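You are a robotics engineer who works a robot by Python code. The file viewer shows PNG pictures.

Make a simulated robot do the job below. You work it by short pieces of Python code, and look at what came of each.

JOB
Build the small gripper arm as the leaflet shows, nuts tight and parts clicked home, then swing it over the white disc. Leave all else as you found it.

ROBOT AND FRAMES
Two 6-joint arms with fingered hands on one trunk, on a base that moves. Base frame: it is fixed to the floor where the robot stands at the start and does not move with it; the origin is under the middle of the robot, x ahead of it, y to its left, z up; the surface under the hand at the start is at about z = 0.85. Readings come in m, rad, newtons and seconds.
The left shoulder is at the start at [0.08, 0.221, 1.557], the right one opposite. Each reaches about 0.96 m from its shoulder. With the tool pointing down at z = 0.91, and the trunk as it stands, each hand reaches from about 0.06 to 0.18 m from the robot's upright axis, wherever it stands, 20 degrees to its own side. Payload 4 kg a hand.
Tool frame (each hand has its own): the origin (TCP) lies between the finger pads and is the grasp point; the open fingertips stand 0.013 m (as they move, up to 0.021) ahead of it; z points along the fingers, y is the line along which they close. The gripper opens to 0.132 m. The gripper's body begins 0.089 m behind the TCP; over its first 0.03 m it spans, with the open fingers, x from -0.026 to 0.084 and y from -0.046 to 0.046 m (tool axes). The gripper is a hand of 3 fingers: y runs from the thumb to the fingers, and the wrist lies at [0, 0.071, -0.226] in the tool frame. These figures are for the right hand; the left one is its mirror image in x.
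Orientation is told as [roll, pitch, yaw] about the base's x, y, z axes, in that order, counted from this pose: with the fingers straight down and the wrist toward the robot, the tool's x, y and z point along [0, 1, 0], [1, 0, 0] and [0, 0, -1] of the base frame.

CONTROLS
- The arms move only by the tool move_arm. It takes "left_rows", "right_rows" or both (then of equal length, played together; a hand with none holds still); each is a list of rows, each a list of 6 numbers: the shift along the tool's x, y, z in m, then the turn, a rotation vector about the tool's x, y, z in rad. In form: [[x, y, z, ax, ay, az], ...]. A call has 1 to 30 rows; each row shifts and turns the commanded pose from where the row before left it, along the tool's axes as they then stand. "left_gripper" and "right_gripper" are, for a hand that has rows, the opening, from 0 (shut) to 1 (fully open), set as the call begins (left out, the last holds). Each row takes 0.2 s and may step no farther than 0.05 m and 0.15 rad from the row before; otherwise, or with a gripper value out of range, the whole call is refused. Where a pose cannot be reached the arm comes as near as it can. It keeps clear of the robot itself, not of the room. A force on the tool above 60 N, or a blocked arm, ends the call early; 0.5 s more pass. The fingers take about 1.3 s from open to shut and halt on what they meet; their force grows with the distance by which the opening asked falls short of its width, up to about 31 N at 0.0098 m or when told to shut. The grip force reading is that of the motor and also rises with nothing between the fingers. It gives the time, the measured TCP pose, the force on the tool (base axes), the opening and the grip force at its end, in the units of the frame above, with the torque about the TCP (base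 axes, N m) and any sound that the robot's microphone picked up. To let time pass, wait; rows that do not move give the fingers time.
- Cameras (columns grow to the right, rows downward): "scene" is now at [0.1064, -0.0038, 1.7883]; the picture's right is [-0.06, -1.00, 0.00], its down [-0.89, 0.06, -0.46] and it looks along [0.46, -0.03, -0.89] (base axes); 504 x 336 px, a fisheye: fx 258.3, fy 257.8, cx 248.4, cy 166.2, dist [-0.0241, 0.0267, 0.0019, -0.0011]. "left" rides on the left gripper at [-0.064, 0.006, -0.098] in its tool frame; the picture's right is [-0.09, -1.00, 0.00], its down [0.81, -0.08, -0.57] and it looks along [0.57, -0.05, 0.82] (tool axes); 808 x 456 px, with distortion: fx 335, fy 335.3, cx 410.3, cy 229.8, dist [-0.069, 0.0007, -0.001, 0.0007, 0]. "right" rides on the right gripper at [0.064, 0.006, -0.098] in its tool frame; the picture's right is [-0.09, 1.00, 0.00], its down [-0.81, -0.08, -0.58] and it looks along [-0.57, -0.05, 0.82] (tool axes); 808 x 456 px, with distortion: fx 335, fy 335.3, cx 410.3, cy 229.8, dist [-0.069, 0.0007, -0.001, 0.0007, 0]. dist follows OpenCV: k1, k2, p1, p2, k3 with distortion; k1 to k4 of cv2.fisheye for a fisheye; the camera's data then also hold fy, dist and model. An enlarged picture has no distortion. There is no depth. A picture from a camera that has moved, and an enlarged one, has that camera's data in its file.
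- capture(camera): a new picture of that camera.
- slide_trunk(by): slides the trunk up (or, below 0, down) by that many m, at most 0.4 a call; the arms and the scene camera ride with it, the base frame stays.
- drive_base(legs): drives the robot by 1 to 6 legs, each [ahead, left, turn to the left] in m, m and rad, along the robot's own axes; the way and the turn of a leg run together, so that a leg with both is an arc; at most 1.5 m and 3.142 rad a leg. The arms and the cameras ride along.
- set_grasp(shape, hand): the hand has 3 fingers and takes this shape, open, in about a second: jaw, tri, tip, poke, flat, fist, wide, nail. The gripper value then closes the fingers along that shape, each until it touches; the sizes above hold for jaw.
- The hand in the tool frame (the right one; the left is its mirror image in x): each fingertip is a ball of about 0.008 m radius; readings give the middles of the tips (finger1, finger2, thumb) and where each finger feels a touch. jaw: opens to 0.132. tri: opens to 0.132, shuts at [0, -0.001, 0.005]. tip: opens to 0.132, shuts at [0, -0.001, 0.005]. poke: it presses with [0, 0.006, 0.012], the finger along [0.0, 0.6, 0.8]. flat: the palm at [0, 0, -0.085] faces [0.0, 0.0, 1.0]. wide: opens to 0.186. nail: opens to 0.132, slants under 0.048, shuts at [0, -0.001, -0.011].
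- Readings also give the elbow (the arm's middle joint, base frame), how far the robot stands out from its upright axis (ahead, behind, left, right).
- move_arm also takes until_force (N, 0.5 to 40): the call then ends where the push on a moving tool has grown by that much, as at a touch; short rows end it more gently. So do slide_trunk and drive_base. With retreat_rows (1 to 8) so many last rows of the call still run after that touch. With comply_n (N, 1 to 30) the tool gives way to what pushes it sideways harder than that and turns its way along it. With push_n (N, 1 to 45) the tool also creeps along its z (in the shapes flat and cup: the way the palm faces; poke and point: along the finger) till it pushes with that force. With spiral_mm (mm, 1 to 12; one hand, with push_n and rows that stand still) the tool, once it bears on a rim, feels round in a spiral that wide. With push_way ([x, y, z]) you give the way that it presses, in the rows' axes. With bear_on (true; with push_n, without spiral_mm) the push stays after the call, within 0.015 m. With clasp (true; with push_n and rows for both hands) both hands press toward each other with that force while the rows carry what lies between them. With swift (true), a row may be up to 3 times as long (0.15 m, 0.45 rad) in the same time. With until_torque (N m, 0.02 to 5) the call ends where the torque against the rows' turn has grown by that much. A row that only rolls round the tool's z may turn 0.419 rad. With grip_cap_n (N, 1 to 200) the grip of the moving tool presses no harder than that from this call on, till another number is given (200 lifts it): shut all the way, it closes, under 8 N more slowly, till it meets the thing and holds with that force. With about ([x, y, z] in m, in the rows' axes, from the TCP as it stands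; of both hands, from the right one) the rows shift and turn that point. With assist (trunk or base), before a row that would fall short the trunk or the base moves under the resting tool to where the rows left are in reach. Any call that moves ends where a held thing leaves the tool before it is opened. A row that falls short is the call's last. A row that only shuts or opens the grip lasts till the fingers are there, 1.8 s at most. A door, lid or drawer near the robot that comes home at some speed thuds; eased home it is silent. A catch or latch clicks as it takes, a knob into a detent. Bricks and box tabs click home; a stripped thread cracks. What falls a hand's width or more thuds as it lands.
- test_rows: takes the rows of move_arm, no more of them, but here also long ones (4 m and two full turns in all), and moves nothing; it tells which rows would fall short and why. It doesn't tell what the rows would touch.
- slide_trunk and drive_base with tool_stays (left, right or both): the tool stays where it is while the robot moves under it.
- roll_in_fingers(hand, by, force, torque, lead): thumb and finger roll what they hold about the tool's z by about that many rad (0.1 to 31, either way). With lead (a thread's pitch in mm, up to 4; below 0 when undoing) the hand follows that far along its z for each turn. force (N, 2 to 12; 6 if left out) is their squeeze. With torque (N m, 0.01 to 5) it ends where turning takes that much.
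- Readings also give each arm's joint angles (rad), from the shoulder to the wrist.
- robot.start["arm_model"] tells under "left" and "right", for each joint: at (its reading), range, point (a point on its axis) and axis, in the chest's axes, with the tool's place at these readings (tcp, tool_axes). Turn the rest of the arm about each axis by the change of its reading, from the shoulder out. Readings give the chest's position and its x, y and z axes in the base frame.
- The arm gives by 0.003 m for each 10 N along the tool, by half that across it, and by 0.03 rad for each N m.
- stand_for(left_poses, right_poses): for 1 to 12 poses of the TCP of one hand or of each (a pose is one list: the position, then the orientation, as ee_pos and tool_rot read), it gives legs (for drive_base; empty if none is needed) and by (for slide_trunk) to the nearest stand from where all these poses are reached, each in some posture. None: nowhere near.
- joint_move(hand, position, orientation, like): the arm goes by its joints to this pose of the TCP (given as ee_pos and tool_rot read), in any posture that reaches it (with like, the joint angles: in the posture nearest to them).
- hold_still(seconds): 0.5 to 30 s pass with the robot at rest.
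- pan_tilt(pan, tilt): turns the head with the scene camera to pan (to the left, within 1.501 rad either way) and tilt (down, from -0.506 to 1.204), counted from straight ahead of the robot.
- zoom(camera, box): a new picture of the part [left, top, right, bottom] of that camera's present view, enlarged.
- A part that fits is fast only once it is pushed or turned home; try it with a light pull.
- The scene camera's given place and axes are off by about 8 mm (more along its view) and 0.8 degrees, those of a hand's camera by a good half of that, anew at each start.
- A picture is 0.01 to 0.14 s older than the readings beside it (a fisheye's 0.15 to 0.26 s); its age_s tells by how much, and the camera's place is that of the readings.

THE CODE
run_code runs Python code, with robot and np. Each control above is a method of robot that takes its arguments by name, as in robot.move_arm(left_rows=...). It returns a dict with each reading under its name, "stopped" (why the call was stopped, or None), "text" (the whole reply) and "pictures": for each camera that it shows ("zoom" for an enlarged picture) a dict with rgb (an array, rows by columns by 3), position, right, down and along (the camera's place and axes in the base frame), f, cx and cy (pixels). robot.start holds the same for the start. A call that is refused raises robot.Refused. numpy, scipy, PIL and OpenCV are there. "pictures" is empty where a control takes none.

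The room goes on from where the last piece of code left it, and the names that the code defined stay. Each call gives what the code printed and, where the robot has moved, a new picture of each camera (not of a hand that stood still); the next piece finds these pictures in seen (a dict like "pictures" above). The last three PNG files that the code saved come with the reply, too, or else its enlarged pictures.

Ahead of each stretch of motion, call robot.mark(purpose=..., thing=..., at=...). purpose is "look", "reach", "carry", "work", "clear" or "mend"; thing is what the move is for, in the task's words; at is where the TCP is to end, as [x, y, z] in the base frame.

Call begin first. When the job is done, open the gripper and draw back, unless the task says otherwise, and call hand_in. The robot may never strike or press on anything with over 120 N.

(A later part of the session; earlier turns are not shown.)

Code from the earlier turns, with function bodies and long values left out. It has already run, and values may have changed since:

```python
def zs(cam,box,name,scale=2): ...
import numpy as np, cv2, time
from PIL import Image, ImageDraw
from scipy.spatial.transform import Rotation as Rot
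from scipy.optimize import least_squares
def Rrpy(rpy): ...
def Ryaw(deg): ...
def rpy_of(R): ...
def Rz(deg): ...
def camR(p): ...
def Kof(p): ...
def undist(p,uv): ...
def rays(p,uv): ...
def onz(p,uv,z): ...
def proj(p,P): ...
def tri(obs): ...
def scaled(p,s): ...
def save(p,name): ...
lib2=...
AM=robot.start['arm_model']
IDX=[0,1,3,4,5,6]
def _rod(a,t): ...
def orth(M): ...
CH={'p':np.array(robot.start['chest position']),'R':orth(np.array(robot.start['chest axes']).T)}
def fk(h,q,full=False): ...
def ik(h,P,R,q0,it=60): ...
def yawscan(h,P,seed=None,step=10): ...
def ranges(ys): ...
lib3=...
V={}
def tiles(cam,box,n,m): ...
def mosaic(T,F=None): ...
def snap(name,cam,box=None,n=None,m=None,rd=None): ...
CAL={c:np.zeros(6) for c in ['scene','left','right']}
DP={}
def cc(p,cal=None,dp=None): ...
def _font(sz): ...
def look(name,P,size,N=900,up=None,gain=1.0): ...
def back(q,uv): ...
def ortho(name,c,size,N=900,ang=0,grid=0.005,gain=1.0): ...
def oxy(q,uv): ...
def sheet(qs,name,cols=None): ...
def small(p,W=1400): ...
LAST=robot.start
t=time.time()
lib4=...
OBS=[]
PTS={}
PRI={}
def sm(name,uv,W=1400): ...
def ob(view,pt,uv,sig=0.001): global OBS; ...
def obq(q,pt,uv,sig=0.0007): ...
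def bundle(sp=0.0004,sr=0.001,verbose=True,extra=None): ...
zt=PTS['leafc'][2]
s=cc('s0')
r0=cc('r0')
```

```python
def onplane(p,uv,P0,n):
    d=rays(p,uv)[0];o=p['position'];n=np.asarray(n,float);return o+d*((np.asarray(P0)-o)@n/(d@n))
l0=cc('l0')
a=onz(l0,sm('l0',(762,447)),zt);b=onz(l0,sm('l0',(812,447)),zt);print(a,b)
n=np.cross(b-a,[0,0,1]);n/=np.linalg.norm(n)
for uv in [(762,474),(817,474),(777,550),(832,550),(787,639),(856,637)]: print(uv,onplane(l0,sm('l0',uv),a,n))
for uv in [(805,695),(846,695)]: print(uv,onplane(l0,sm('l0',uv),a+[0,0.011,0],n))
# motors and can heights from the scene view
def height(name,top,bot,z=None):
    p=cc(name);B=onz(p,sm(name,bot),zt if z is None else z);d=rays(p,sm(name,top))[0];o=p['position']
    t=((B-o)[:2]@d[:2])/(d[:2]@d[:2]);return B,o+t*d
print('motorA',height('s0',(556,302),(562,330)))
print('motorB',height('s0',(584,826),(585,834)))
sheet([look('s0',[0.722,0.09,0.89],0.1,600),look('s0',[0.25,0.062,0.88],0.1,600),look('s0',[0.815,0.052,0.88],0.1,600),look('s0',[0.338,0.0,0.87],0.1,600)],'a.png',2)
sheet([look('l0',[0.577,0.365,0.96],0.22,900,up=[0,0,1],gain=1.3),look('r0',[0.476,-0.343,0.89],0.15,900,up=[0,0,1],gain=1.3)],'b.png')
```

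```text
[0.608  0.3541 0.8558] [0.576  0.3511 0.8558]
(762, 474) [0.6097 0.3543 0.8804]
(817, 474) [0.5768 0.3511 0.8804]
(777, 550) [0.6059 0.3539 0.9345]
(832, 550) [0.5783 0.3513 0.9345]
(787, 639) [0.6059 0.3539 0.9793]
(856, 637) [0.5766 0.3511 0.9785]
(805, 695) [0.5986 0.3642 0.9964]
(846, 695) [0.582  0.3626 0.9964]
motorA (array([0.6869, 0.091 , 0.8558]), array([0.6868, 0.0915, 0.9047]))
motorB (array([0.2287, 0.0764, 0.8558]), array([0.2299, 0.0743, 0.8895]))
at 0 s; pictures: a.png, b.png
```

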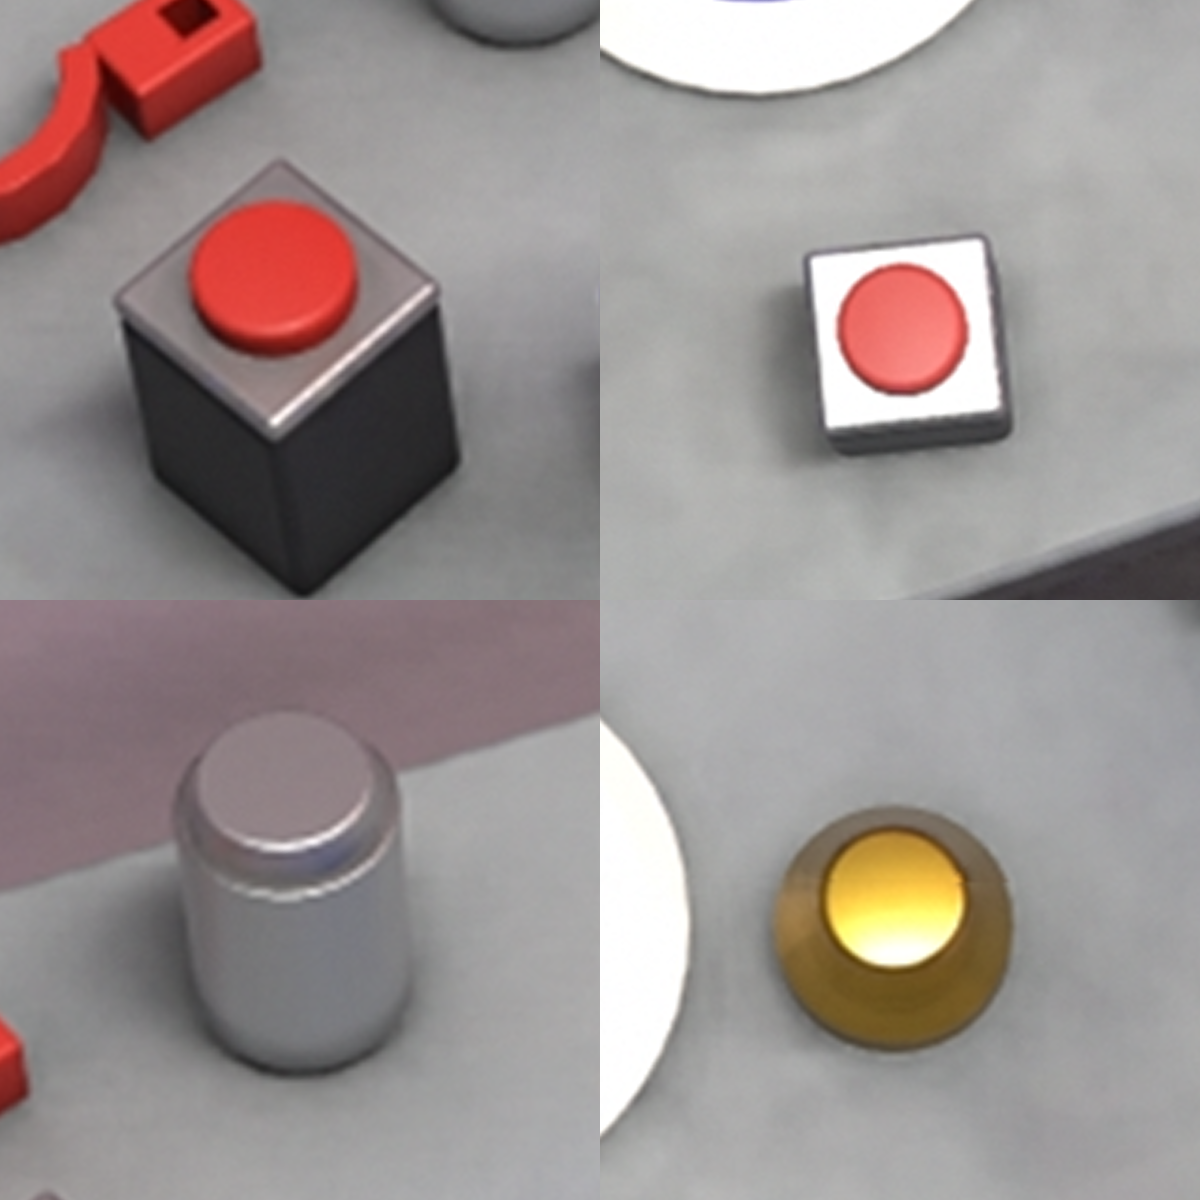

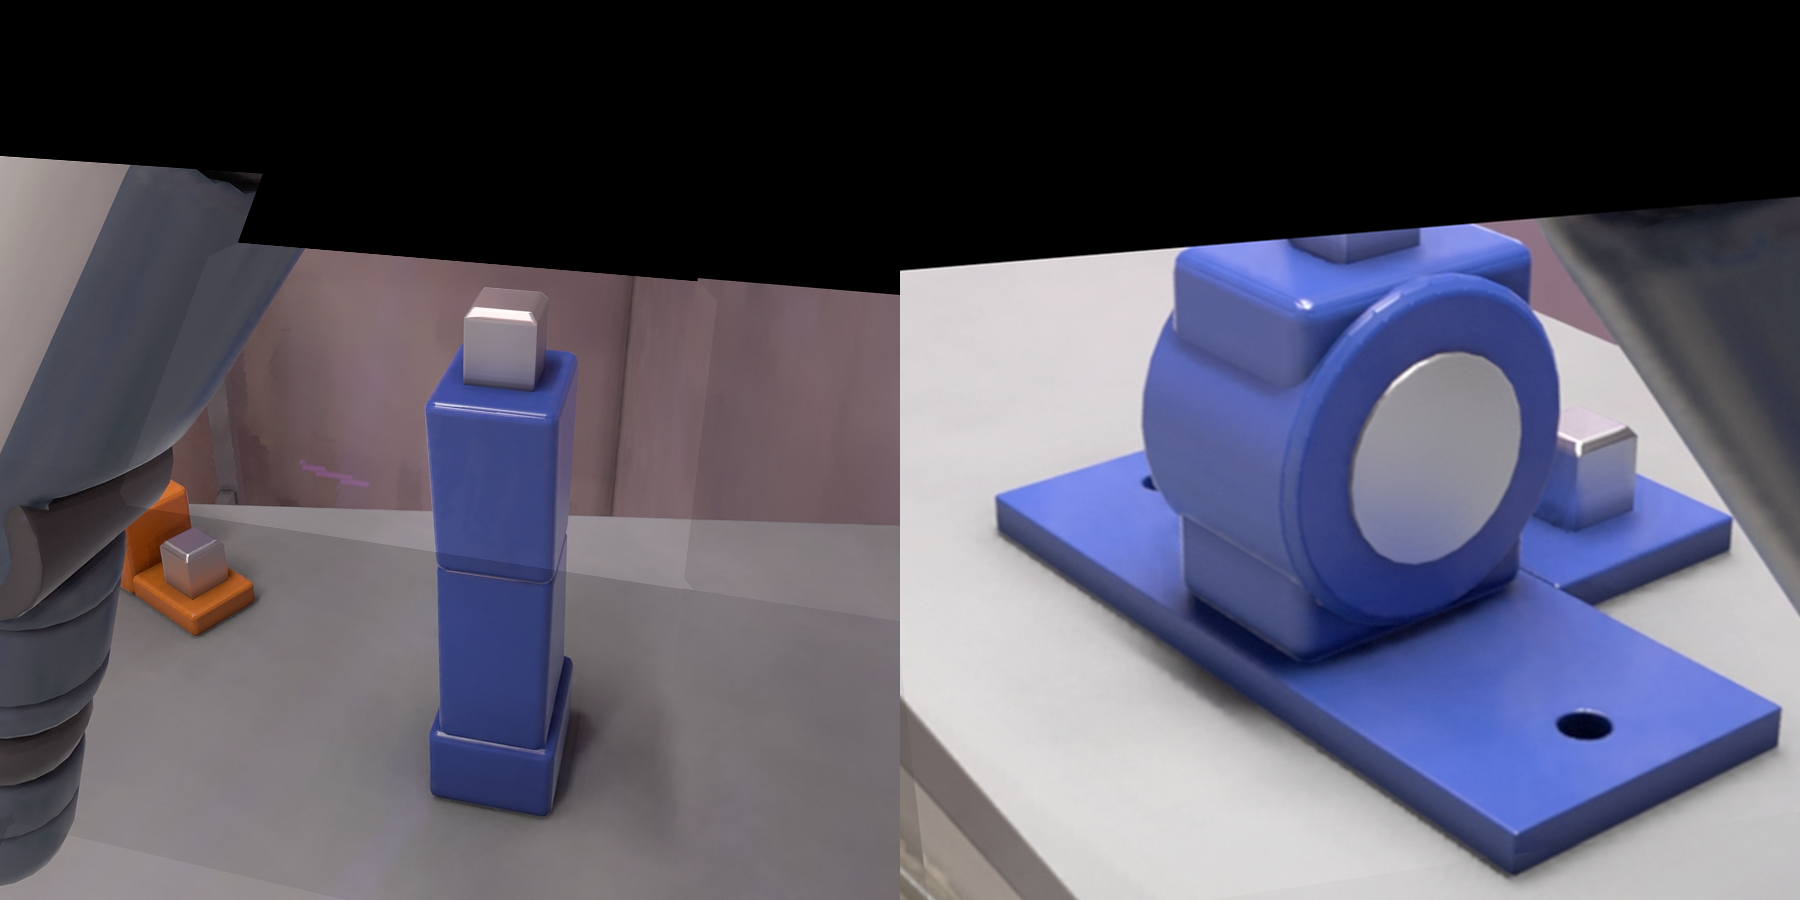

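```python
lib5=r'''
from scipy.interpolate import CubicSpline,PchipInterpolator
from scipy.spatial.transform import Slerp
BOX={}
def box(name,c,size,yaw,z0,z1,R=None):
    BOX[name]=(np.array([c[0],c[1],(z0+z1)/2]),Rz(yaw) if R is None else R,np.array([size[0]/2,size[1]/2,(z1-z0)/2]))
def sdbox(P,b):
    c,R,h=b;q=np.abs((P-c)@R)-h;return np.linalg.norm(np.maximum(q,0),axis=1)+np.minimum(q.max(1),0)
def seg(a,b,r,n=6,tag=''):
    r=np.broadcast_to(r,2);t=np.linspace(0,1,n)[:,None]
    return [(p,rr,tag) for p,rr in zip(np.asarray(a)*(1-t)+np.asarray(b)*t,r[0]*(1-t[:,0])+r[1]*t[:,0])]
def body(h,q,w=0.132,held=None):
    P,R,ax,pt=fk(h,q,True);sh,el,wr=pt[1],pt[2],pt[4];T=lambda v:P+R@np.asarray(v,float);sx=1 if h=='right' else -1
    L=seg(sh,el,0.05,8,'upper')+[(el,0.068,'elbow')]+seg(el,el+.45*(wr-el),0.044,5,'fore')+seg(el+.45*(wr-el),wr,0.032,8,'fore')+[(wr,0.055,'wrist')]
    L+=seg(wr,T([0,0,-.138]),0.038,5,'link')+[(T([0,0,-.115]),0.044,'palm'),(T([sx*.07,.006,-.108]),0.024,'cam')]
    for x,s in[(.012,1),(-.012,1),(0,-1)]:
        k=T([x,s*(0.03+w*0.3),-.04]);L+=seg(T([x,s*.035,-.09]),k,0.013,4,'finger')+seg(k,T([x,s*(w/2+.008),.005]),[0.012,0.008],5,'tip')
    for v,r in(held or []):L.append((T(v),r,'held'))
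    return L
def clear(h,q,w=0.132,skip=(),held=None,notags=()):
    L=[l for l in body(h,q,w,held) if l[2] not in notags];P=np.array([l[0] for l in L]);r=np.array([l[1] for l in L]);best=(9,'','')
    for n,b in BOX.items():
        if n in skip:continue
        d=sdbox(P,b)-r;i=d.argmin()
        if d[i]<best[0]:best=(round(float(d[i]),4),n,L[i][2])
    return best
def armarm(ql,qr,w=0.08):
    A=body('left',ql,w);B=body('right',qr,w)
    D=np.linalg.norm(np.array([a[0] for a in A])[:,None]-np.array([b[0] for b in B])[None],axis=2)-np.array([a[1] for a in A])[:,None]-np.array([b[1] for b in B])[None]
    return round(float(D.min()),4)
LOG=[]
def meas(h,r=None):
    r=r or LAST;return np.array(r[h+'_ee_pos'],float),Rrpy(r[h+'_tool_rot'])
def qnow(h): return np.array(LAST[h+'_joint angles'],float)
def upd(r):
    global LAST
    LAST=r;CH['p']=np.array(r['chest position'],float);CH['R']=orth(np.array(r['chest axes'],float).T)
def ease(n):
    t=np.arange(1,n+1)/n;a=min(0.3,2.5/n) if n>1 else 0.5;v=1/(1-a)
    return np.where(t<a,v*t*t/(2*a),np.where(t>1-a,1-v*(1-t)**2/(2*a),v*(t-a/2)))
def dense_joint(h,vias,q0=None,start=None,seeds=None):
    """poses along a smooth joint-space curve through the via poses"""
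    q=qnow(h) if q0 is None else q0;P0,R0_=start or CMD[h];q=ik(h,P0,R0_,q)[0];Q=[q];pp=[(P0,R0_)]
    for i,(P,R) in enumerate(vias):
        a,b=pp[-1];dr=Rot.from_matrix(R@b.T).as_rotvec()
        if seeds and seeds[i] is not None:q=ik(h,np.array(P,float),R,seeds[i])[0]
        else:
            for t in np.linspace(0,1,9)[1:]:q,ok,m=ik(h,a+(np.array(P)-a)*t,Rot.from_rotvec(dr*t).as_matrix()@b,q)
        Q.append(q);pp.append((np.array(P,float),R))
    s=np.r_[0,np.cumsum([max(np.linalg.norm(b[0]-a[0])/.05,Rot.from_matrix(b[1]@a[1].T).magnitude()/.15)+1e-6 for a,b in zip(pp,pp[1:])])]
    f=PchipInterpolator(s,np.array(Q));D=[fk(h,f(t)) for t in np.linspace(0,s[-1],240)];D[0]=pp[0];D[-1]=pp[-1]
    return D
def dense_cart(h,vias,start=None):
    """poses along a smooth curve of the TCP through the via poses (under 180 degrees between two)"""
    pp=[start or CMD[h]]+[(np.array(P,float),R) for P,R in vias]
    s=np.r_[0,np.cumsum([max(np.linalg.norm(b[0]-a[0])/.05,Rot.from_matrix(b[1]@a[1].T).magnitude()/.15)+1e-6 for a,b in zip(pp,pp[1:])])]
    E=np.array([rpy_of(p[1]) for p in pp]);E[:,2]=np.unwrap(E[:,2])
    f=PchipInterpolator(s,np.c_[np.array([p[0] for p in pp]),E])
    return [(v[:3],Rrpy(v[3:])) for v in f(np.linspace(0,s[-1],240))]
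def cost(D,vl,va): return np.r_[0,np.cumsum([max(np.linalg.norm(b[0]-a[0])/vl,Rot.from_matrix(b[1]@a[1].T).magnitude()/va)+1e-9 for a,b in zip(D,D[1:])])]
def nrows(D,vl=0.045,va=0.142):
    c=cost(D,vl,va)[-1];n=max(1,int(np.ceil(c)))
    while np.diff(np.r_[0,ease(n)]).max()*c>1:n+=1
    return n
def sample(D,n,vl=0.045,va=0.142):
    c=cost(D,vl,va);out=[]
    for u in ease(n)*c[-1]:
        i=min(max(np.searchsorted(c,u),1),len(c)-1);t=(u-c[i-1])/(c[i]-c[i-1]);a,b=D[i-1],D[i]
        out.append((a[0]+(b[0]-a[0])*t,Rot.from_rotvec(Rot.from_matrix(b[1]@a[1].T).as_rotvec()*t).as_matrix()@a[1]))
    return out
def torows(start,poses):
    P,R=start;rows=[]
    for p,r in poses:
        rows.append([float(x) for x in np.r_[R.T@(p-P),Rot.from_matrix(R.T@r).as_rotvec()]]);P,R=p,r
    return rows
def check(h,poses,w=0.132,skip=(),held=None,q0=None,show=False,notags=()):
    q=qnow(h) if q0 is None else q0;Q=[];worst=(9,);mm=9;mj=0;bad=[]
    for i,(P,R) in enumerate(poses):
        qn,ok,m=ik(h,P,R,q);mj=max(mj,np.abs(qn-q).max());q=qn;Q.append(q);c=clear(h,q,w,skip,held,notags)
        if show:print(i,P,np.degrees(rpy_of(R)).round(0),q[IDX].round(2),ok,round(m,2),c)
        if not ok or m<0:bad.append(i)
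        mm=min(mm,m)
        if c[0]<worst[0]:worst=c+(i,)
    print(h,len(poses),'rows; joint margin %.2f, largest joint step %.2f'%(mm,mj),'bad',bad,'clearance',worst,'end q',q[IDX].round(2))
    return Q
def brief(r,hands):
    print('t=%.1f'%r['clock'],'stopped:',r['stopped'],{k:r[k] for k in r if k not in KEYS0 and k!='pictures'})
    for h in hands:
        P,R=meas(h,r);print(' ',h,P,np.degrees(rpy_of(R)).round(2),'err mm',((P-CMD[h][0])*1000).round(1),'F',r[h+'_ft_force'],'M',r[h+'_moment'],'w',r[h+'_width'],'grip',r[h+'_finger_force'],'q',np.array(r[h+'_joint angles'])[IDX].round(2),'chest z',r['chest position'][2])
def run(left=None,right=None,lg=None,rg=None,quiet=False,**kw):
    """play lists of absolute poses"""
    PS={h:list(p) for h,p in[('left',left),('right',right)] if p is not None};n=max(len(p) for p in PS.values())
    for h in PS:PS[h]+=[PS[h][-1]]*(n-len(PS[h]))
    k=int(np.ceil(n/30));cuts=np.linspace(0,n,k+1).round().astype(int)
    for a,b in zip(cuts,cuts[1:]):
        A=dict(kw)
        for h,g in[('left',lg),('right',rg)]:
            if h in PS:
                A[h+'_rows']=torows(CMD[h],PS[h][a:b])
                if g is not None and a==0:A[h+'_gripper']=float(g)
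        r=robot.move_arm(**A);upd(r)
        for h in PS:CMD[h]=PS[h][b-1]
        LOG.append((dict(CMD),{k_:v for k_,v in r.items() if k_!='pictures'},{c:{k_:v for k_,v in p.items() if k_!='rgb'} for c,p in r['pictures'].items()}))
        if not quiet:brief(r,PS)
        if r['stopped']:break
    return r
def line(h,P,R=None,vl=0.04,va=0.14,start=None):
    s=start or CMD[h];D=dense_cart(h,[(P,s[1] if R is None else R)],s);return sample(D,nrows(D,vl,va),vl,va)
def path(h,vias,vl=0.045,va=0.142,n=None,joint=False,**kw):
    D=(dense_joint if joint else dense_cart)(h,vias,**kw);return sample(D,n or nrows(D,vl,va),vl,va)
'''
open('lib5.py','w').write(lib5); exec(lib5)
KEYS0=set(robot.start.keys())
CMD={h:(meas(h)[0],Ryaw(0)) for h in ['left','right']}
TA=16.8
def uv2(u,v): return (Rz(TA)@[u,v,0])[:2]
def touv(p): return (Rz(-TA)@[p[0],p[1],0])[:2]
box('table',uv2(0.525,-0.33),(0.627,1.3),TA,0.8,zt)
# leaflet: slanted sheet plus the stand behind it
e1=np.array([0.644-0.516,-0.5605+0.1735,0]);L=np.linalg.norm(e1);e1/=L;nb=np.array([-e1[1],e1[0],0]);up=nb*0.148+[0,0,0.252];Hh=np.linalg.norm(up);up/=Hh
BOX['leaflet']=(np.array([0.516,-0.1735,zt])+e1*L/2+up*Hh/2,np.c_[e1,up,np.cross(e1,up)],np.array([L/2,Hh/2,0.004]))
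c=np.array([0.516,-0.1735,0])+e1*L/2+nb*0.15; box('stand',c,(0.07,L),18.3,zt,1.04)
box('turntable',(0.572,-0.011),(0.17,0.17),18,zt,0.897);box('studs',(0.572,-0.011),(0.125,0.01),18,zt,0.917)
box('handle',(0.465,0.028),(0.022,0.022),0,zt,0.935)
box('elbow',(0.423,-0.11),(0.037,0.125),17,zt,0.923)
box('shoulder',(0.476,-0.343),(0.06,0.06),19.5,zt,0.945)
box('column',(0.59,0.376),(0.034,0.05),5,zt,1.0)
box('motorA',(0.712,0.092),(0.042,0.042),45,zt,0.912);box('motorB',(0.246,0.062),(0.034,0.034),4,zt,0.9)
box('forearm',(0.725,-0.035),(0.034,0.16),17,zt,0.892);box('can',(0.815,0.053),(0.04,0.04),0,zt,0.912);box('lid',(0.338,0.0),(0.04,0.04),0,zt,0.89)
box('wrist',(0.452,0.415),(0.07,0.032),-35,zt,0.905);box('body',(0.715,0.25),(0.045,0.115),17,zt,0.893)
box('white',(0.36,-0.228),(0.022,0.022),40,zt,0.885);box('yellow',(0.456,0.297),(0.022,0.022),0,zt,0.885)
pr=path('right',[([0.525,-0.11,0.985],Ryaw(-40)),([0.465,-0.22,1.02],Ryaw(-100)),([0.476,-0.343,1.01],Ryaw(-160.5))],joint=True)
Qr=check('right',pr,show=True)
pl=path('left',[([0.50,0.21,0.99],Ryaw(55)),([0.315,0.19,0.96],Ryaw(108))],n=len(pr),joint=True)
Ql=check('left',pl,show=True)
print(min(armarm(a,b,0.132) for a,b in zip(Ql,Qr)))
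print(robot.test_rows(left_rows=torows(CMD['left'],pl),right_rows=torows(CMD['right'],pr))['text'])
```

```text
0 [ 0.5829 -0.0914  0.9432] [ 0. -0. -2.] [-0.22  0.67  0.66  0.17 -2.    0.26] True 0.0 (0.009, 'stand', 'finger')
1 [ 0.5795 -0.0895  0.9466] [ 0. -1. -6.] [-0.21  0.63  0.74  0.23 -2.03  0.35] True -0.02 (0.007, 'stand', 'finger')
2 [ 0.572  -0.0881  0.9537] [  1.  -1. -14.] [-0.2   0.57  0.88  0.32 -2.05  0.5 ] True -0.05 (0.0033, 'stand', 'finger')
3 [ 0.5612 -0.0893  0.9631] [  1.  -1. -22.] [-0.19  0.5   1.02  0.41 -2.08  0.65] True -0.07 (-0.0014, 'stand', 'finger')
4 [ 0.5473 -0.0944  0.9734] [  1.  -0. -29.] [-0.16  0.43  1.16  0.5  -2.09  0.81] True -0.09 (-0.0078, 'leaflet', 'finger')
5 [ 0.531  -0.1049  0.9826] [  1.   0. -37.] [-0.14  0.36  1.29  0.57 -2.1   0.97] True -0.09 (-0.0088, 'leaflet', 'tip')
6 [ 0.5149 -0.1205  0.9888] [ -1.  -0. -45.] [-0.11  0.29  1.4   0.6  -2.1   1.1 ] True -0.09 (0.0016, 'leaflet', 'tip')
7 [ 0.5026 -0.1369  0.9948] [ -1.  -1. -53.] [-0.07  0.23  1.51  0.63 -2.08  1.22] True -0.07 (0.0271, 'leaflet', 'tip')
8 [ 0.4928 -0.1527  1.0007] [ -1.  -1. -61.] [-0.03  0.18  1.6   0.66 -2.04  1.32] True -0.03 (0.0508, 'leaflet', 'tip')
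9 [ 0.4847 -0.1678  1.0066] [ -0.  -2. -69.] [ 0.02  0.13  1.68  0.68 -2.    1.41] True 0.01 (0.0679, 'leaflet', 'cam')
10 [ 0.4781 -0.182   1.0121] [  1.  -2. -76.] [ 0.06  0.09  1.75  0.7  -1.95  1.5 ] True 0.05 (0.0727, 'shoulder', 'tip')
11 [ 0.4726 -0.1955  1.0168] [  1.  -1. -84.] [ 0.1   0.05  1.8   0.71 -1.9   1.58] True 0.1 (0.0698, 'shoulder', 'tip')
12 [ 0.4682 -0.2083  1.0197] [  1.  -1. -92.] [ 0.15  0.02  1.84  0.72 -1.85  1.67] True 0.15 (0.0675, 'shoulder', 'tip')
13 [ 0.465  -0.2199  1.02  ] [   0.   -0. -100.] [ 0.18  0.01  1.86  0.72 -1.8   1.76] True 0.21 (0.0646, 'shoulder', 'tip')
14 [ 0.4629 -0.2314  1.0184] [  -1.    0. -108.] [ 0.22 -0.    1.87  0.72 -1.75  1.84] True 0.26 (0.061, 'shoulder', 'tip')
15 [ 0.4619 -0.2438  1.0166] [  -2.    0. -116.] [ 0.25 -0.02  1.87  0.7  -1.7   1.93] True 0.31 (0.0581, 'shoulder', 'tip')
16 [ 0.462  -0.2573  1.0147] [  -3.    0. -123.] [ 0.28 -0.02  1.88  0.68 -1.64  2.01] True 0.37 (0.0563, 'shoulder', 'tip')
17 [ 0.4631 -0.2721  1.0128] [  -3.   -0. -131.] [ 0.31 -0.03  1.88  0.65 -1.58  2.09] True 0.43 (0.0569, 'shoulder', 'tip')
18 [ 0.4653 -0.2884  1.0111] [  -3.   -1. -139.] [ 0.34 -0.04  1.88  0.61 -1.52  2.17] True 0.49 (0.0588, 'shoulder', 'tip')
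19 [ 0.4684 -0.3065  1.01  ] [  -2.   -1. -147.] [ 0.37 -0.04  1.89  0.57 -1.45  2.25] True 0.56 (0.0615, 'shoulder', 'tip')
20 [ 0.4722 -0.3255  1.0096] [  -1.   -1. -154.] [ 0.4  -0.05  1.89  0.52 -1.38  2.33] True 0.62 (0.0642, 'shoulder', 'tip')
21 [ 0.475  -0.3385  1.0098] [  -0.   -0. -159.] [ 0.41 -0.05  1.89  0.49 -1.34  2.37] True 0.63 (0.0658, 'shoulder', 'tip')
22 [ 0.476 -0.343  1.01 ] [   0.    0. -160.] [ 0.42 -0.05  1.89  0.47 -1.32  2.39] True 0.61 (0.0664, 'shoulder', 'tip')
right 23 rows; joint margin -0.09, largest joint step 0.16 bad [1, 2, 3, 4, 5, 6, 7, 8] clearance (-0.0088, 'leaflet', 'tip', 5) end q [ 0.42 -0.05  1.89  0.47 -1.32  2.39]
0 [0.6411 0.225  0.9873] [-0. -0.  1.] [ 0.01  0.88  0.4   0.01 -1.97  0.01] True 0.04 (0.0816, 'body', 'tip')
1 [0.6415 0.2237 0.9878] [-0. -1.  4.] [ 0.01  0.86  0.45  0.04 -1.99  0.07] True 0.02 (0.0828, 'body', 'tip')
2 [0.6407 0.2215 0.9888] [-0. -2.  9.] [ 0.02  0.81  0.55  0.1  -2.02  0.15] True -0.01 (0.0848, 'body', 'tip')
3 [0.6379 0.2191 0.9903] [-1. -2. 15.] [ 0.03  0.76  0.65  0.17 -2.05  0.25] True -0.04 (0.0869, 'body', 'tip')
4 [0.6327 0.2166 0.992 ] [-2. -3. 20.] [ 0.04  0.7   0.76  0.24 -2.07  0.35] True -0.07 (0.0891, 'body', 'tip')
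5 [0.6244 0.2142 0.9938] [-2. -3. 25.] [ 0.04  0.64  0.87  0.31 -2.09  0.46] True -0.09 (0.091, 'body', 'tip')
6 [0.6126 0.2119 0.9955] [-3. -3. 31.] [ 0.05  0.58  0.99  0.38 -2.11  0.57] True -0.1 (0.0939, 'body', 'tip')
7 [0.5967 0.2098 0.9968] [-3. -2. 36.] [ 0.06  0.51  1.11  0.45 -2.12  0.68] True -0.11 (0.089, 'column', 'tip')
8 [0.5761 0.2083 0.9972] [-3. -2. 42.] [ 0.07  0.43  1.22  0.51 -2.13  0.8 ] True -0.12 (0.0789, 'column', 'tip')
9 [0.5505 0.2078 0.9961] [-3. -1. 47.] [ 0.08  0.35  1.34  0.56 -2.13  0.91] True -0.13 (0.0724, 'column', 'tip')
10 [0.5212 0.2086 0.9931] [-1. -0. 52.] [ 0.09  0.27  1.45  0.6  -2.13  1.02] True -0.13 (0.0695, 'column', 'tip')
11 [0.4917 0.2107 0.9887] [ 1.  0. 56.] [ 0.1   0.2   1.53  0.62 -2.13  1.11] True -0.13 (0.0801, 'column', 'tip')
12 [0.4624 0.212  0.9839] [ 2. -0. 61.] [ 0.11  0.12  1.62  0.63 -2.12  1.2 ] True -0.11 (0.0888, 'yellow', 'tip')
13 [0.4367 0.2115 0.9798] [ 3. -0. 66.] [ 0.12  0.05  1.7   0.65 -2.08  1.29] True -0.07 (0.083, 'yellow', 'tip')
14 [0.4148 0.2098 0.9763] [ 4. -1. 72.] [ 0.13 -0.02  1.77  0.66 -2.03  1.36] True -0.02 (0.0793, 'yellow', 'tip')
15 [0.396  0.2071 0.9733] [ 4. -1. 77.] [ 0.13 -0.09  1.83  0.67 -1.97  1.43] True 0.03 (0.0793, 'yellow', 'tip')
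16 [0.3794 0.204  0.9707] [ 3. -1. 83.] [ 0.14 -0.16  1.89  0.67 -1.91  1.49] True 0.1 (0.0857, 'yellow', 'tip')
17 [0.3644 0.2006 0.9685] [ 3. -1. 88.] [ 0.15 -0.22  1.94  0.68 -1.83  1.55] True 0.17 (0.0963, 'yellow', 'tip')
18 [0.3507 0.1973 0.9663] [ 2. -1. 93.] [ 0.15 -0.28  1.98  0.68 -1.76  1.6 ] True 0.25 (0.096, 'table', 'tip')
19 [0.3376 0.1942 0.9642] [ 1. -1. 99.] [ 0.16 -0.34  2.02  0.69 -1.68  1.65] True 0.33 (0.0943, 'table', 'tip')
20 [0.3254 0.1917 0.9621] [  1.  -0. 104.] [ 0.16 -0.4   2.05  0.69 -1.59  1.69] True 0.41 (0.0927, 'table', 'tip')
21 [0.3176 0.1904 0.9606] [  0.  -0. 107.] [ 0.17 -0.43  2.07  0.69 -1.54  1.72] True 0.47 (0.0916, 'table', 'tip')
22 [0.315 0.19  0.96 ] [  0.   0. 108.] [ 0.17 -0.45  2.08  0.69 -1.52  1.72] True 0.48 (0.0912, 'table', 'tip')
left 23 rows; joint margin -0.13, largest joint step 0.12 bad [2, 3, 4, 5, 6, 7, 8, 9, 10, 11, 12, 13, 14] clearance (0.0695, 'column', 'tip', 10) end q [ 0.17 -0.45  2.08  0.69 -1.52  1.72]
0.1414
left hand would fall short: row 3, 4, 5, 6, 7, 8, 9, 10, 11, 12, 13, 14, 15, 16, 17, 18, 19, 23 (row 3: joint 5 at its end (1 is at the shoulder); short by 0.004 m and 0.087 rad; another posture of the arm reaches the last pose; with assist the robot looks for a place from which the rows are in reach)
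right hand would fall short: row 2, 3, 4, 5, 6, 7, 8 (row 2: joint 5 at its end (1 is at the shoulder); short by 0.006 m and 0.07 rad; another posture of the arm reaches the last pose; with assist the robot looks for a place from which the rows are in reach)
left fingertips at the last pose, as now bent (base frame): [[0.3, 0.264, 0.957], [0.277, 0.256, 0.957], [0.334, 0.118, 0.958]]
right fingertips at the last pose, as now bent (base frame): [[0.409, -0.379, 1.007], [0.401, -0.357, 1.007], [0.545, -0.318, 1.007]]
at 0 s; pictures: scene
```

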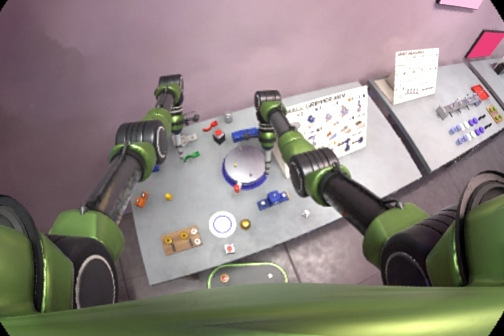

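```python
lib6=r'''
def ik_soft(h,P,R,q0,mg=0.06):
    rg=np.array(AM[h]['range'])[IDX];lo=rg[:,0]+mg;hi=rg[:,1]-mg;q=np.array(q0,float)
    def f(x):
        q[IDX]=x;p,r=fk(h,q);return np.r_[(p-P)*30,Rot.from_matrix(R@r.T).as_rotvec()*[1,1,3]]
    s=least_squares(f,np.clip(q[IDX],lo+1e-6,hi-1e-6),bounds=(lo,hi));q[IDX]=s.x;return q
def soften(h,poses,q0=None,mg=0.06):
    q=qnow(h) if q0 is None else q0;out=[]
    for i,(P,R) in enumerate(poses):
        m_=min(mg,0.02*(i+1));qn,ok,m=ik(h,P,R,q)
        if ok and m>=m_:q=qn;out.append((P,R))
        else:q=ik_soft(h,P,R,q,m_);out.append(fk(h,q))
    return out
def steps(h,poses):
    r=np.array(torows(CMD[h],poses));return np.linalg.norm(r[:,:3],axis=1).max().round(4),np.linalg.norm(r[:,3:],axis=1).max().round(4)
def test(**PS):
    print(robot.test_rows(**{h+'_rows':torows(CMD[h],p) for h,p in PS.items()})['text'].split('fingertips at')[0][:-6])
'''
open('lib6.py','w').write(lib6); exec(lib6)
pr=soften('right',path('right',[([0.50,-0.085,0.99],Ryaw(-35)),([0.45,-0.2,1.02],Ryaw(-100)),([0.476,-0.343,1.01],Ryaw(-160.5))],n=24))
Qr=check('right',pr,w=0.11)
pl=soften('left',path('left',[([0.52,0.2,0.985],Ryaw(55)),([0.335,0.185,0.96],Ryaw(108))],n=len(pr)))
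Ql=check('left',pl,w=0.09)
print(min(armarm(a,b,0.132) for a,b in zip(Ql,Qr)),steps('left',pl),steps('right',pr))
test(left=pl,right=pr)
for P,y in [([0.315,0.19,0.96],108),([0.315,0.19,0.87],108),([0.28,0.18,0.87],108),([0.28,0.29,0.87],108),([0.28,0.18,0.87],80),([0.28,0.18,0.87],-72)]:
    print(P,y,robot.stand_for(left_poses=[list(P)+[0,0,np.radians(y)]])['text'])
```

```text
right 24 rows; joint margin -0.06, largest joint step 0.30 bad [2, 3, 4, 5, 6, 7, 8, 9, 10, 11, 12, 13, 14] clearance (-0.0291, 'leaflet', 'wrist', 11) end q [ 0.43  0.82  0.33  0.5  -1.7   2.54]
left 24 rows; joint margin -0.05, largest joint step 0.16 bad [4, 5, 6, 7, 8, 9, 10, 11, 12, 13, 14, 15, 16, 17, 18, 19, 20, 21, 22, 23] clearance (-0.0083, 'column', 'wrist', 21) end q [ 0.23  0.53  0.33  0.93 -2.02  2.01]
0.1197 (np.float64(0.0198), np.float64(0.1233)) (np.float64(0.0229), np.float64(0.2628))
left hand would fall short: row 5, 13 (row 5: joint 5 at its end (1 is at the shoulder); short by 0.007 m and 0.052 rad; another posture of the arm reaches the last pose; with assist the robot looks for a place from which the rows are in reach)
[0.315, 0.19, 0.96] 108 legs: []
by: 0.0
[0.315, 0.19, 0.87] 108 legs: []
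by: 0.0
[0.28, 0.18, 0.87] 108 legs: []
by: 0.0
[0.28, 0.29, 0.87] 108 legs: []
by: 0.0
[0.28, 0.18, 0.87] 80 legs: []
by: 0.0
[0.28, 0.18, 0.87] -72 legs: []
by: 0.0
at 0 s; pictures: scene
```

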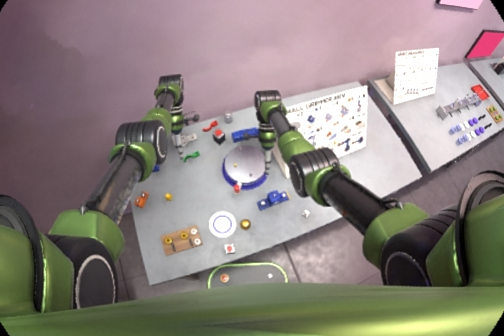

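```python
lib6b=r'''
def ik_soft(h,P,R,q0,mg=0.06):
    rg=np.array(AM[h]['range'])[IDX];lo=rg[:,0]+mg;hi=rg[:,1]-mg;q=np.array(q0,float);W=np.array([30,30,30,1,1,1.5])
    for k in range(60):
        q[IDX]=np.clip(q[IDX],lo,hi);p,r,ax,pt=fk(h,q,True)
        e=W*np.r_[P-p,Rot.from_matrix(R@r.T).as_rotvec()];J=W[:,None]*np.r_[np.cross(ax,p-pt).T,ax.T];free=np.ones(6,bool)
        for _ in range(4):
            dq=np.zeros(6);Jf=J[:,free];dq[free]=np.linalg.solve(Jf.T@Jf+1e-3*np.eye(free.sum()),Jf.T@e)
            v=((q[IDX]<=lo+1e-9)&(dq<0))|((q[IDX]>=hi-1e-9)&(dq>0))
            if not v.any():break
            free&=~v
        n=np.abs(dq).max()
        if n<1e-5:break
        q[IDX]+=dq*min(1,0.15/n)
    q[IDX]=np.clip(q[IDX],lo,hi);return q
'''
open('lib6b.py','w').write(lib6b); exec(lib6b)
pr=soften('right',path('right',[([0.50,-0.085,0.99],Ryaw(-35)),([0.45,-0.2,1.02],Ryaw(-100)),([0.476,-0.343,1.01],Ryaw(-160.5))],n=24),mg=0.08)
Qr=check('right',pr,w=0.11,show=True)
pl=soften('left',path('left',[([0.52,0.2,0.985],Ryaw(55)),([0.335,0.185,0.96],Ryaw(108))],n=len(pr)),mg=0.08)
Ql=check('left',pl,w=0.09)
print(min(armarm(a,b,0.132) for a,b in zip(Ql,Qr)),steps('left',pl),steps('right',pr))
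test(left=pl,right=pr)
```

```text
0 [ 0.5798 -0.0912  0.9445] [-1.  3. -2.] [-0.22  0.75  0.5   0.17 -1.99  0.26] True 0.02 (0.0116, 'leaflet', 'link')
1 [ 0.5668 -0.089   0.9518] [-2.  8. -6.] [-0.22  0.85  0.3   0.22 -1.97  0.33] True 0.04 (0.012, 'leaflet', 'link')
2 [ 0.547  -0.0866  0.963 ] [ -5.  14. -13.] [-0.21  0.84  0.33  0.32 -2.05  0.47] True -0.05 (0.0117, 'leaflet', 'wrist')
3 [ 0.5308 -0.0838  0.97  ] [-23.   8. -27.] [-0.28  0.85  0.31  0.33 -2.02  0.89] True -0.02 (0.0204, 'leaflet', 'tip')
4 [ 0.5155 -0.083   0.9785] [-31.   5. -36.] [-0.3   0.85  0.31  0.37 -2.02  1.12] True -0.01 (0.0211, 'leaflet', 'tip')
5 [ 0.5042 -0.0828  0.9851] [-36.   4. -43.] [-0.3   0.84  0.31  0.42 -2.02  1.28] True -0.01 (0.0313, 'leaflet', 'tip')
6 [ 0.4953 -0.0858  0.9905] [-40.   3. -50.] [-0.28  0.84  0.31  0.48 -2.02  1.4 ] True -0.01 (0.034, 'leaflet', 'finger')
7 [ 0.487  -0.0935  0.9954] [-44.   2. -56.] [-0.25  0.83  0.31  0.52 -2.02  1.52] True -0.01 (0.0194, 'leaflet', 'wrist')
8 [ 0.4794 -0.105   0.9999] [-48.  -0. -63.] [-0.22  0.82  0.31  0.55 -2.01  1.64] True -0.01 (0.0016, 'leaflet', 'wrist')
9 [ 0.4727 -0.1195  1.0039] [-52.  -3. -68.] [-0.18  0.82  0.31  0.58 -2.01  1.74] True -0.01 (-0.0157, 'leaflet', 'wrist')
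10 [ 0.467  -0.136   1.0073] [-56.  -5. -74.] [-0.13  0.81  0.31  0.59 -2.01  1.84] True -0.0 (-0.0245, 'leaflet', 'wrist')
11 [ 0.4624 -0.1538  1.01  ] [-59.  -7. -80.] [-0.08  0.8   0.31  0.61 -2.01  1.91] True -0.0 (-0.0293, 'leaflet', 'wrist')
12 [ 0.459  -0.1718  1.0121] [-61.  -7. -85.] [-0.02  0.79  0.31  0.64 -2.01  1.97] True -0.0 (-0.027, 'leaflet', 'wrist')
13 [ 0.457  -0.1893  1.0135] [-62.  -7. -91.] [ 0.05  0.78  0.31  0.68 -2.01  2.01] True 0.0 (-0.0162, 'leaflet', 'wrist')
14 [ 0.4564 -0.2054  1.0141] [-63.  -5. -97.] [ 0.13  0.77  0.31  0.74 -2.    2.03] True 0.0 (-0.0011, 'leaflet', 'wrist')
15 [ 0.4565 -0.2217  1.0144] [ -64.   -2. -104.] [ 0.21  0.76  0.31  0.81 -2.    2.03] True 0.01 (0.0159, 'leaflet', 'cam')
16 [ 0.4573 -0.2387  1.0146] [ -64.    2. -111.] [ 0.29  0.75  0.31  0.88 -1.99  2.03] True 0.01 (0.0271, 'leaflet', 'cam')
17 [ 0.4587 -0.2562  1.0145] [ -65.    7. -118.] [ 0.37  0.74  0.31  0.96 -1.99  2.01] True 0.02 (0.0392, 'leaflet', 'cam')
18 [ 0.4608 -0.2743  1.014 ] [ -64.   12. -125.] [ 0.46  0.73  0.31  1.05 -1.98  1.98] True 0.03 (0.0361, 'shoulder', 'tip')
19 [ 0.4643 -0.2928  1.0128] [ -65.   10. -130.] [ 0.51  0.73  0.31  1.05 -1.94  2.02] True 0.07 (0.0391, 'shoulder', 'tip')
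20 [ 0.469  -0.3115  1.0111] [ -64.    2. -134.] [ 0.53  0.75  0.31  0.99 -1.88  2.11] True 0.13 (0.0474, 'shoulder', 'tip')
21 [ 0.4744 -0.3298  1.0089] [ -63.   -7. -137.] [ 0.55  0.77  0.31  0.9  -1.81  2.21] True 0.2 (0.0544, 'shoulder', 'tip')
22 [ 0.4785 -0.3415  1.0072] [ -62.  -13. -139.] [ 0.55  0.78  0.31  0.83 -1.76  2.28] True 0.24 (0.046, 'shoulder', 'tip')
23 [ 0.4799 -0.3454  1.0066] [ -61.  -15. -140.] [ 0.55  0.79  0.31  0.81 -1.75  2.3 ] True 0.26 (0.0436, 'shoulder', 'tip')
right 24 rows; joint margin -0.05, largest joint step 0.41 bad [2, 3, 4, 5, 6, 7, 8, 9, 10, 11, 12] clearance (-0.0293, 'leaflet', 'wrist', 11) end q [ 0.55  0.79  0.31  0.81 -1.75  2.3 ]
left 24 rows; joint margin -0.02, largest joint step 0.16 bad [4, 5, 6, 7, 8, 9, 10, 11, 12, 13, 14, 15, 16] clearance (0.0099, 'column', 'wrist', 23) end q [ 0.16  0.56  0.31  0.82 -2.    2.04]
0.1188 (np.float64(0.0198), np.float64(0.1405)) (np.float64(0.0229), np.float64(0.3704))
left hand would fall short: row 5 (row 5: joint 5 at its end (1 is at the shoulder); short by 0.007 m and 0.052 rad; another posture of the arm reaches the last pose; with assist the robot looks for a place from which the rows are in reach)
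at 0 s; pictures: scene
```

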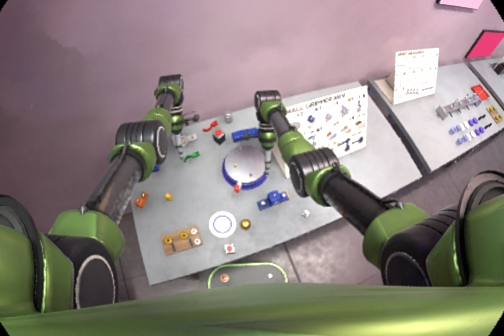

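```python
lib6c=r'''
def ik_clamp(h,P,q,mg):
    rg=np.array(AM[h]['range']);q=np.array(q,float);q[4:]=np.clip(q[4:],rg[4:,0]+mg,rg[4:,1]-mg)
    for k in range(30):
        p,r,ax,pt=fk(h,q,True);J=np.cross(ax,p-pt).T[:,:3];e=P-p
        if np.linalg.norm(e)<1e-6:break
        dq=np.linalg.solve(J.T@J+1e-6*np.eye(3),J.T@e);q[IDX[:3]]+=dq*min(1,0.2/np.abs(dq).max())
    return q
def soften(h,poses,q0=None,mg=0.06):
    q=qnow(h) if q0 is None else q0;out=[]
    for i,(P,R) in enumerate(poses):
        m_=min(mg,0.015*(i+1));q,ok,m=ik(h,P,R,q)
        out.append((P,R) if ok and m>=m_ else fk(h,ik_clamp(h,P,q,m_)))
    return out
'''
open('lib6c.py','w').write(lib6c); exec(lib6c)
pr=soften('right',path('right',[([0.50,-0.085,0.99],Ryaw(-35)),([0.45,-0.2,1.02],Ryaw(-100)),([0.476,-0.343,1.01],Ryaw(-160.5))],n=24),mg=0.06)
Qr=check('right',pr,w=0.11,show=True)
pl=soften('left',path('left',[([0.52,0.2,0.985],Ryaw(55)),([0.335,0.185,0.96],Ryaw(108))],n=len(pr)),mg=0.06)
Ql=check('left',pl,w=0.09)
print(min(armarm(a,b,0.132) for a,b in zip(Ql,Qr)),steps('left',pl),steps('right',pr))
test(left=pl,right=pr)
```

```text
0 [ 0.5794 -0.0913  0.9448] [-1.  3. -2.] [-0.22  0.74  0.51  0.17 -1.99  0.27] True 0.01 (0.0119, 'leaflet', 'link')
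1 [ 0.5662 -0.0891  0.9523] [  5. -15.  -8.] [-0.22  0.34  1.25  0.24 -1.98  0.37] True 0.03 (0.0147, 'stand', 'finger')
2 [ 0.546  -0.0868  0.9637] [  9. -16. -18.] [-0.21  0.24  1.42  0.34 -1.96  0.54] True 0.04 (0.0161, 'leaflet', 'finger')
3 [ 0.5268 -0.0855  0.9746] [ 11. -14. -28.] [-0.2   0.18  1.54  0.43 -1.95  0.71] True 0.06 (0.0193, 'leaflet', 'tip')
4 [ 0.5109 -0.0851  0.9837] [ 12. -11. -36.] [-0.19  0.14  1.61  0.52 -1.95  0.88] True 0.06 (0.0259, 'leaflet', 'tip')
5 [ 0.4994 -0.085   0.9903] [ 10.  -7. -43.] [-0.18  0.13  1.64  0.59 -1.95  1.03] True 0.06 (0.0373, 'leaflet', 'tip')
6 [ 0.4905 -0.088   0.9957] [  9.  -5. -49.] [-0.17  0.12  1.66  0.64 -1.95  1.16] True 0.06 (0.0418, 'leaflet', 'tip')
7 [ 0.4819 -0.0956  1.0008] [  6.  -2. -55.] [-0.14  0.11  1.69  0.68 -1.95  1.27] True 0.06 (0.0491, 'leaflet', 'tip')
8 [ 0.474  -0.1071  1.0055] [  4.  -1. -61.] [-0.11  0.09  1.72  0.7  -1.95  1.38] True 0.06 (0.0603, 'leaflet', 'tip')
9 [ 0.4669 -0.1214  1.0098] [  2.  -0. -67.] [-0.08  0.08  1.75  0.72 -1.95  1.47] True 0.06 (0.0746, 'elbow', 'tip')
10 [ 0.4608 -0.1378  1.0134] [  0.   0. -73.] [-0.04  0.06  1.77  0.73 -1.94  1.55] True 0.06 (0.0779, 'elbow', 'tip')
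11 [ 0.4559 -0.1552  1.0164] [  0.   0. -80.] [ 0.01  0.03  1.82  0.73 -1.9   1.62] True 0.11 (0.0807, 'elbow', 'tip')
12 [ 0.4524 -0.1728  1.0186] [  0.   0. -88.] [ 0.06 -0.    1.87  0.73 -1.86  1.69] True 0.15 (0.0828, 'elbow', 'tip')
13 [ 0.4504 -0.1898  1.0198] [  0.   0. -95.] [ 0.11 -0.03  1.9   0.72 -1.81  1.75] True 0.2 (0.0841, 'elbow', 'tip')
14 [ 0.45   -0.2054  1.02  ] [   0.    0. -103.] [ 0.15 -0.05  1.92  0.71 -1.76  1.82] True 0.25 (0.0772, 'shoulder', 'tip')
15 [ 0.4505 -0.2211  1.0199] [   0.    0. -110.] [ 0.19 -0.06  1.93  0.69 -1.7   1.88] True 0.31 (0.0712, 'shoulder', 'tip')
16 [ 0.4517 -0.2375  1.0197] [   0.    0. -118.] [ 0.23 -0.07  1.95  0.67 -1.65  1.95] True 0.36 (0.0663, 'shoulder', 'tip')
17 [ 0.4536 -0.2546  1.0191] [   0.    0. -125.] [ 0.27 -0.08  1.95  0.65 -1.59  2.02] True 0.42 (0.0629, 'shoulder', 'tip')
18 [ 0.4563 -0.2722  1.0182] [   0.    0. -133.] [ 0.31 -0.08  1.95  0.62 -1.54  2.09] True 0.47 (0.0619, 'shoulder', 'tip')
19 [ 0.46   -0.2904  1.0169] [   0.    0. -140.] [ 0.34 -0.08  1.95  0.59 -1.48  2.16] True 0.53 (0.0625, 'shoulder', 'tip')
20 [ 0.4648 -0.3091  1.015 ] [   0.    0. -147.] [ 0.37 -0.07  1.93  0.55 -1.42  2.24] True 0.58 (0.0627, 'shoulder', 'tip')
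21 [ 0.4704 -0.3273  1.0125] [   0.    0. -155.] [ 0.4  -0.06  1.91  0.51 -1.37  2.32] True 0.64 (0.062, 'shoulder', 'tip')
22 [ 0.4745 -0.3391  1.0107] [   0.    0. -159.] [ 0.41 -0.05  1.89  0.48 -1.34  2.37] True 0.63 (0.061, 'shoulder', 'tip')
23 [ 0.476 -0.343  1.01 ] [   0.    0. -160.] [ 0.42 -0.05  1.89  0.47 -1.32  2.39] True 0.61 (0.0605, 'shoulder', 'tip')
right 24 rows; joint margin 0.01, largest joint step 0.74 bad [] clearance (0.0119, 'leaflet', 'link', 0) end q [ 0.42 -0.05  1.89  0.47 -1.32  2.39]
left 24 rows; joint margin 0.03, largest joint step 1.14 bad [] clearance (0.078, 'body', 'tip', 2) end q [ 0.13 -0.39  2.04  0.69 -1.51  1.76]
0.1406 (np.float64(0.0198), np.float64(0.5148)) (np.float64(0.0233), np.float64(0.3459))
left hand would fall short: row 5, 6, 7, 8, 9, 10, 11, 12, 13, 14, 15, 16, 17, 18, 19, 20, 21, 22, 23, 24 (row 5: joint 5 at its end (1 is at the shoulder); short by 0.012 m and 0.524 rad; another posture of the arm reaches the last pose; with assist the robot looks for a place from which the rows are in reach)
right hand would fall short: row 2, 3, 4, 5, 6, 7, 8, 9, 10, 11, 12, 13, 14, 15, 16, 17, 18, 19, 20, 21 (row 2: joint 5 at its end (1 is at the shoulder); short by 0.016 m and 0.332 rad; another posture of the arm reaches the last pose; with assist the robot looks for a place from which the rows are in reach)
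at 0 s; pictures: scene
```

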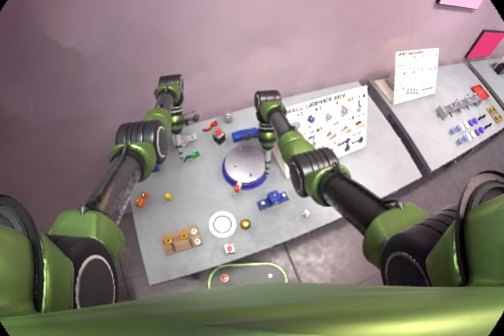

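```python
lib6d=r'''
def soften(h,poses,q0=None,mg=0.06):
    q=qnow(h) if q0 is None else q0;out=[];rg=np.array(AM[h]['range'])
    for i,(P,R) in enumerate(poses):
        m_=min(mg,0.015*(i+1));q,ok,m=ik(h,P,R,q)
        out.append((P,R) if ok and m>=m_ else fk(h,np.where(rg[:,1]>rg[:,0],np.clip(q,rg[:,0]+m_,rg[:,1]-m_),0)))
    return out
'''
open('lib6d.py','w').write(lib6d); exec(lib6d)
pr=soften('right',path('right',[([0.485,-0.07,0.975],Ryaw(-35)),([0.44,-0.19,1.02],Ryaw(-100)),([0.476,-0.343,1.01],Ryaw(-160.5))],n=24),mg=0.06)
Qr=check('right',pr,w=0.11,show=True)
pl=soften('left',path('left',[([0.52,0.2,0.965],Ryaw(55)),([0.335,0.185,0.96],Ryaw(108))],n=len(pr)),mg=0.06)
Ql=check('left',pl,w=0.09)
print(min(armarm(a,b,0.132) for a,b in zip(Ql,Qr)),steps('left',pl),steps('right',pr))
test(left=pl,right=pr)
```

```text
0 [ 0.5854 -0.0884  0.9418] [ 0. -2. -2.] [-0.22  0.65  0.69  0.18 -1.99  0.27] True 0.01 (0.0133, 'stand', 'finger')
1 [ 0.5852 -0.0785  0.9427] [ 2. -5. -7.] [-0.23  0.57  0.85  0.24 -1.98  0.38] True 0.03 (0.0179, 'stand', 'finger')
2 [ 0.5741 -0.0671  0.9483] [  4.  -8. -17.] [-0.24  0.47  1.05  0.35 -1.96  0.55] True 0.04 (0.0146, 'studs', 'tip')
3 [ 0.5565 -0.0595  0.956 ] [  6.  -8. -26.] [-0.24  0.38  1.2   0.44 -1.95  0.73] True 0.06 (0.0198, 'studs', 'tip')
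4 [ 0.5344 -0.057   0.9643] [  6.  -6. -34.] [-0.24  0.3   1.33  0.53 -1.95  0.9 ] True 0.06 (0.0356, 'handle', 'tip')
5 [ 0.515  -0.0582  0.9721] [  6.  -4. -40.] [-0.23  0.25  1.42  0.59 -1.95  1.04] True 0.06 (0.0362, 'handle', 'tip')
6 [ 0.4983 -0.0642  0.9798] [  5.  -2. -47.] [-0.22  0.21  1.5   0.64 -1.95  1.17] True 0.06 (0.0433, 'handle', 'tip')
7 [ 0.4827 -0.0752  0.9876] [  3.  -1. -53.] [-0.19  0.16  1.58  0.68 -1.95  1.29] True 0.06 (0.051, 'leaflet', 'tip')
8 [ 0.4683 -0.0901  0.9952] [  2.  -0. -59.] [-0.16  0.12  1.66  0.7  -1.95  1.39] True 0.06 (0.0607, 'leaflet', 'tip')
9 [ 0.4548 -0.1077  1.0022] [  0.  -0. -65.] [-0.12  0.07  1.73  0.72 -1.95  1.48] True 0.06 (0.0663, 'elbow', 'tip')
10 [ 0.4492 -0.1248  1.0083] [  0.   0. -73.] [-0.07  0.03  1.79  0.73 -1.91  1.57] True 0.09 (0.0723, 'elbow', 'tip')
11 [ 0.445  -0.143   1.0134] [  0.   0. -80.] [-0.02 -0.    1.85  0.73 -1.88  1.64] True 0.13 (0.0774, 'elbow', 'tip')
12 [ 0.442  -0.1615  1.0173] [  0.   0. -88.] [ 0.03 -0.03  1.89  0.73 -1.84  1.71] True 0.17 (0.0813, 'elbow', 'tip')
13 [ 0.4403 -0.1793  1.0196] [  0.   0. -95.] [ 0.08 -0.06  1.93  0.72 -1.79  1.77] True 0.21 (0.0836, 'elbow', 'tip')
14 [ 0.4401 -0.1957  1.02  ] [   0.    0. -103.] [ 0.13 -0.08  1.95  0.71 -1.74  1.84] True 0.26 (0.0841, 'elbow', 'tip')
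15 [ 0.441  -0.2124  1.02  ] [   0.    0. -110.] [ 0.17 -0.09  1.96  0.69 -1.69  1.9 ] True 0.32 (0.0772, 'shoulder', 'tip')
16 [ 0.4429 -0.2298  1.0198] [   0.    0. -118.] [ 0.22 -0.1   1.97  0.67 -1.64  1.96] True 0.37 (0.0705, 'shoulder', 'tip')
17 [ 0.446  -0.248   1.0193] [   0.    0. -125.] [ 0.26 -0.11  1.98  0.65 -1.58  2.03] True 0.42 (0.0659, 'shoulder', 'tip')
18 [ 0.4502 -0.2668  1.0184] [   0.    0. -133.] [ 0.3  -0.1   1.97  0.62 -1.53  2.1 ] True 0.48 (0.0637, 'shoulder', 'tip')
19 [ 0.4555 -0.2863  1.0171] [   0.    0. -140.] [ 0.34 -0.1   1.96  0.59 -1.48  2.17] True 0.53 (0.0637, 'shoulder', 'tip')
20 [ 0.4619 -0.3065  1.0152] [   0.    0. -147.] [ 0.37 -0.08  1.94  0.55 -1.42  2.24] True 0.58 (0.0636, 'shoulder', 'tip')
21 [ 0.4691 -0.3261  1.0127] [   0.    0. -155.] [ 0.4  -0.07  1.92  0.51 -1.37  2.32] True 0.64 (0.0623, 'shoulder', 'tip')
22 [ 0.4742 -0.3387  1.0107] [   0.    0. -159.] [ 0.41 -0.05  1.9   0.48 -1.34  2.37] True 0.63 (0.061, 'shoulder', 'tip')
23 [ 0.476 -0.343  1.01 ] [   0.    0. -160.] [ 0.42 -0.05  1.89  0.47 -1.32  2.39] True 0.61 (0.0605, 'shoulder', 'tip')
right 24 rows; joint margin 0.01, largest joint step 0.19 bad [] clearance (0.0133, 'stand', 'finger', 0) end q [ 0.42 -0.05  1.89  0.47 -1.32  2.39]
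left 24 rows; joint margin 0.03, largest joint step 0.21 bad [] clearance (0.0791, 'body', 'tip', 0) end q [ 0.13  1.32  0.09  2.06 -0.8  -0.42]
0.1395 (np.float64(0.07), np.float64(0.181)) (np.float64(0.0237), np.float64(0.1648))
every row is in reach
at 0 s; pictures: scene
```

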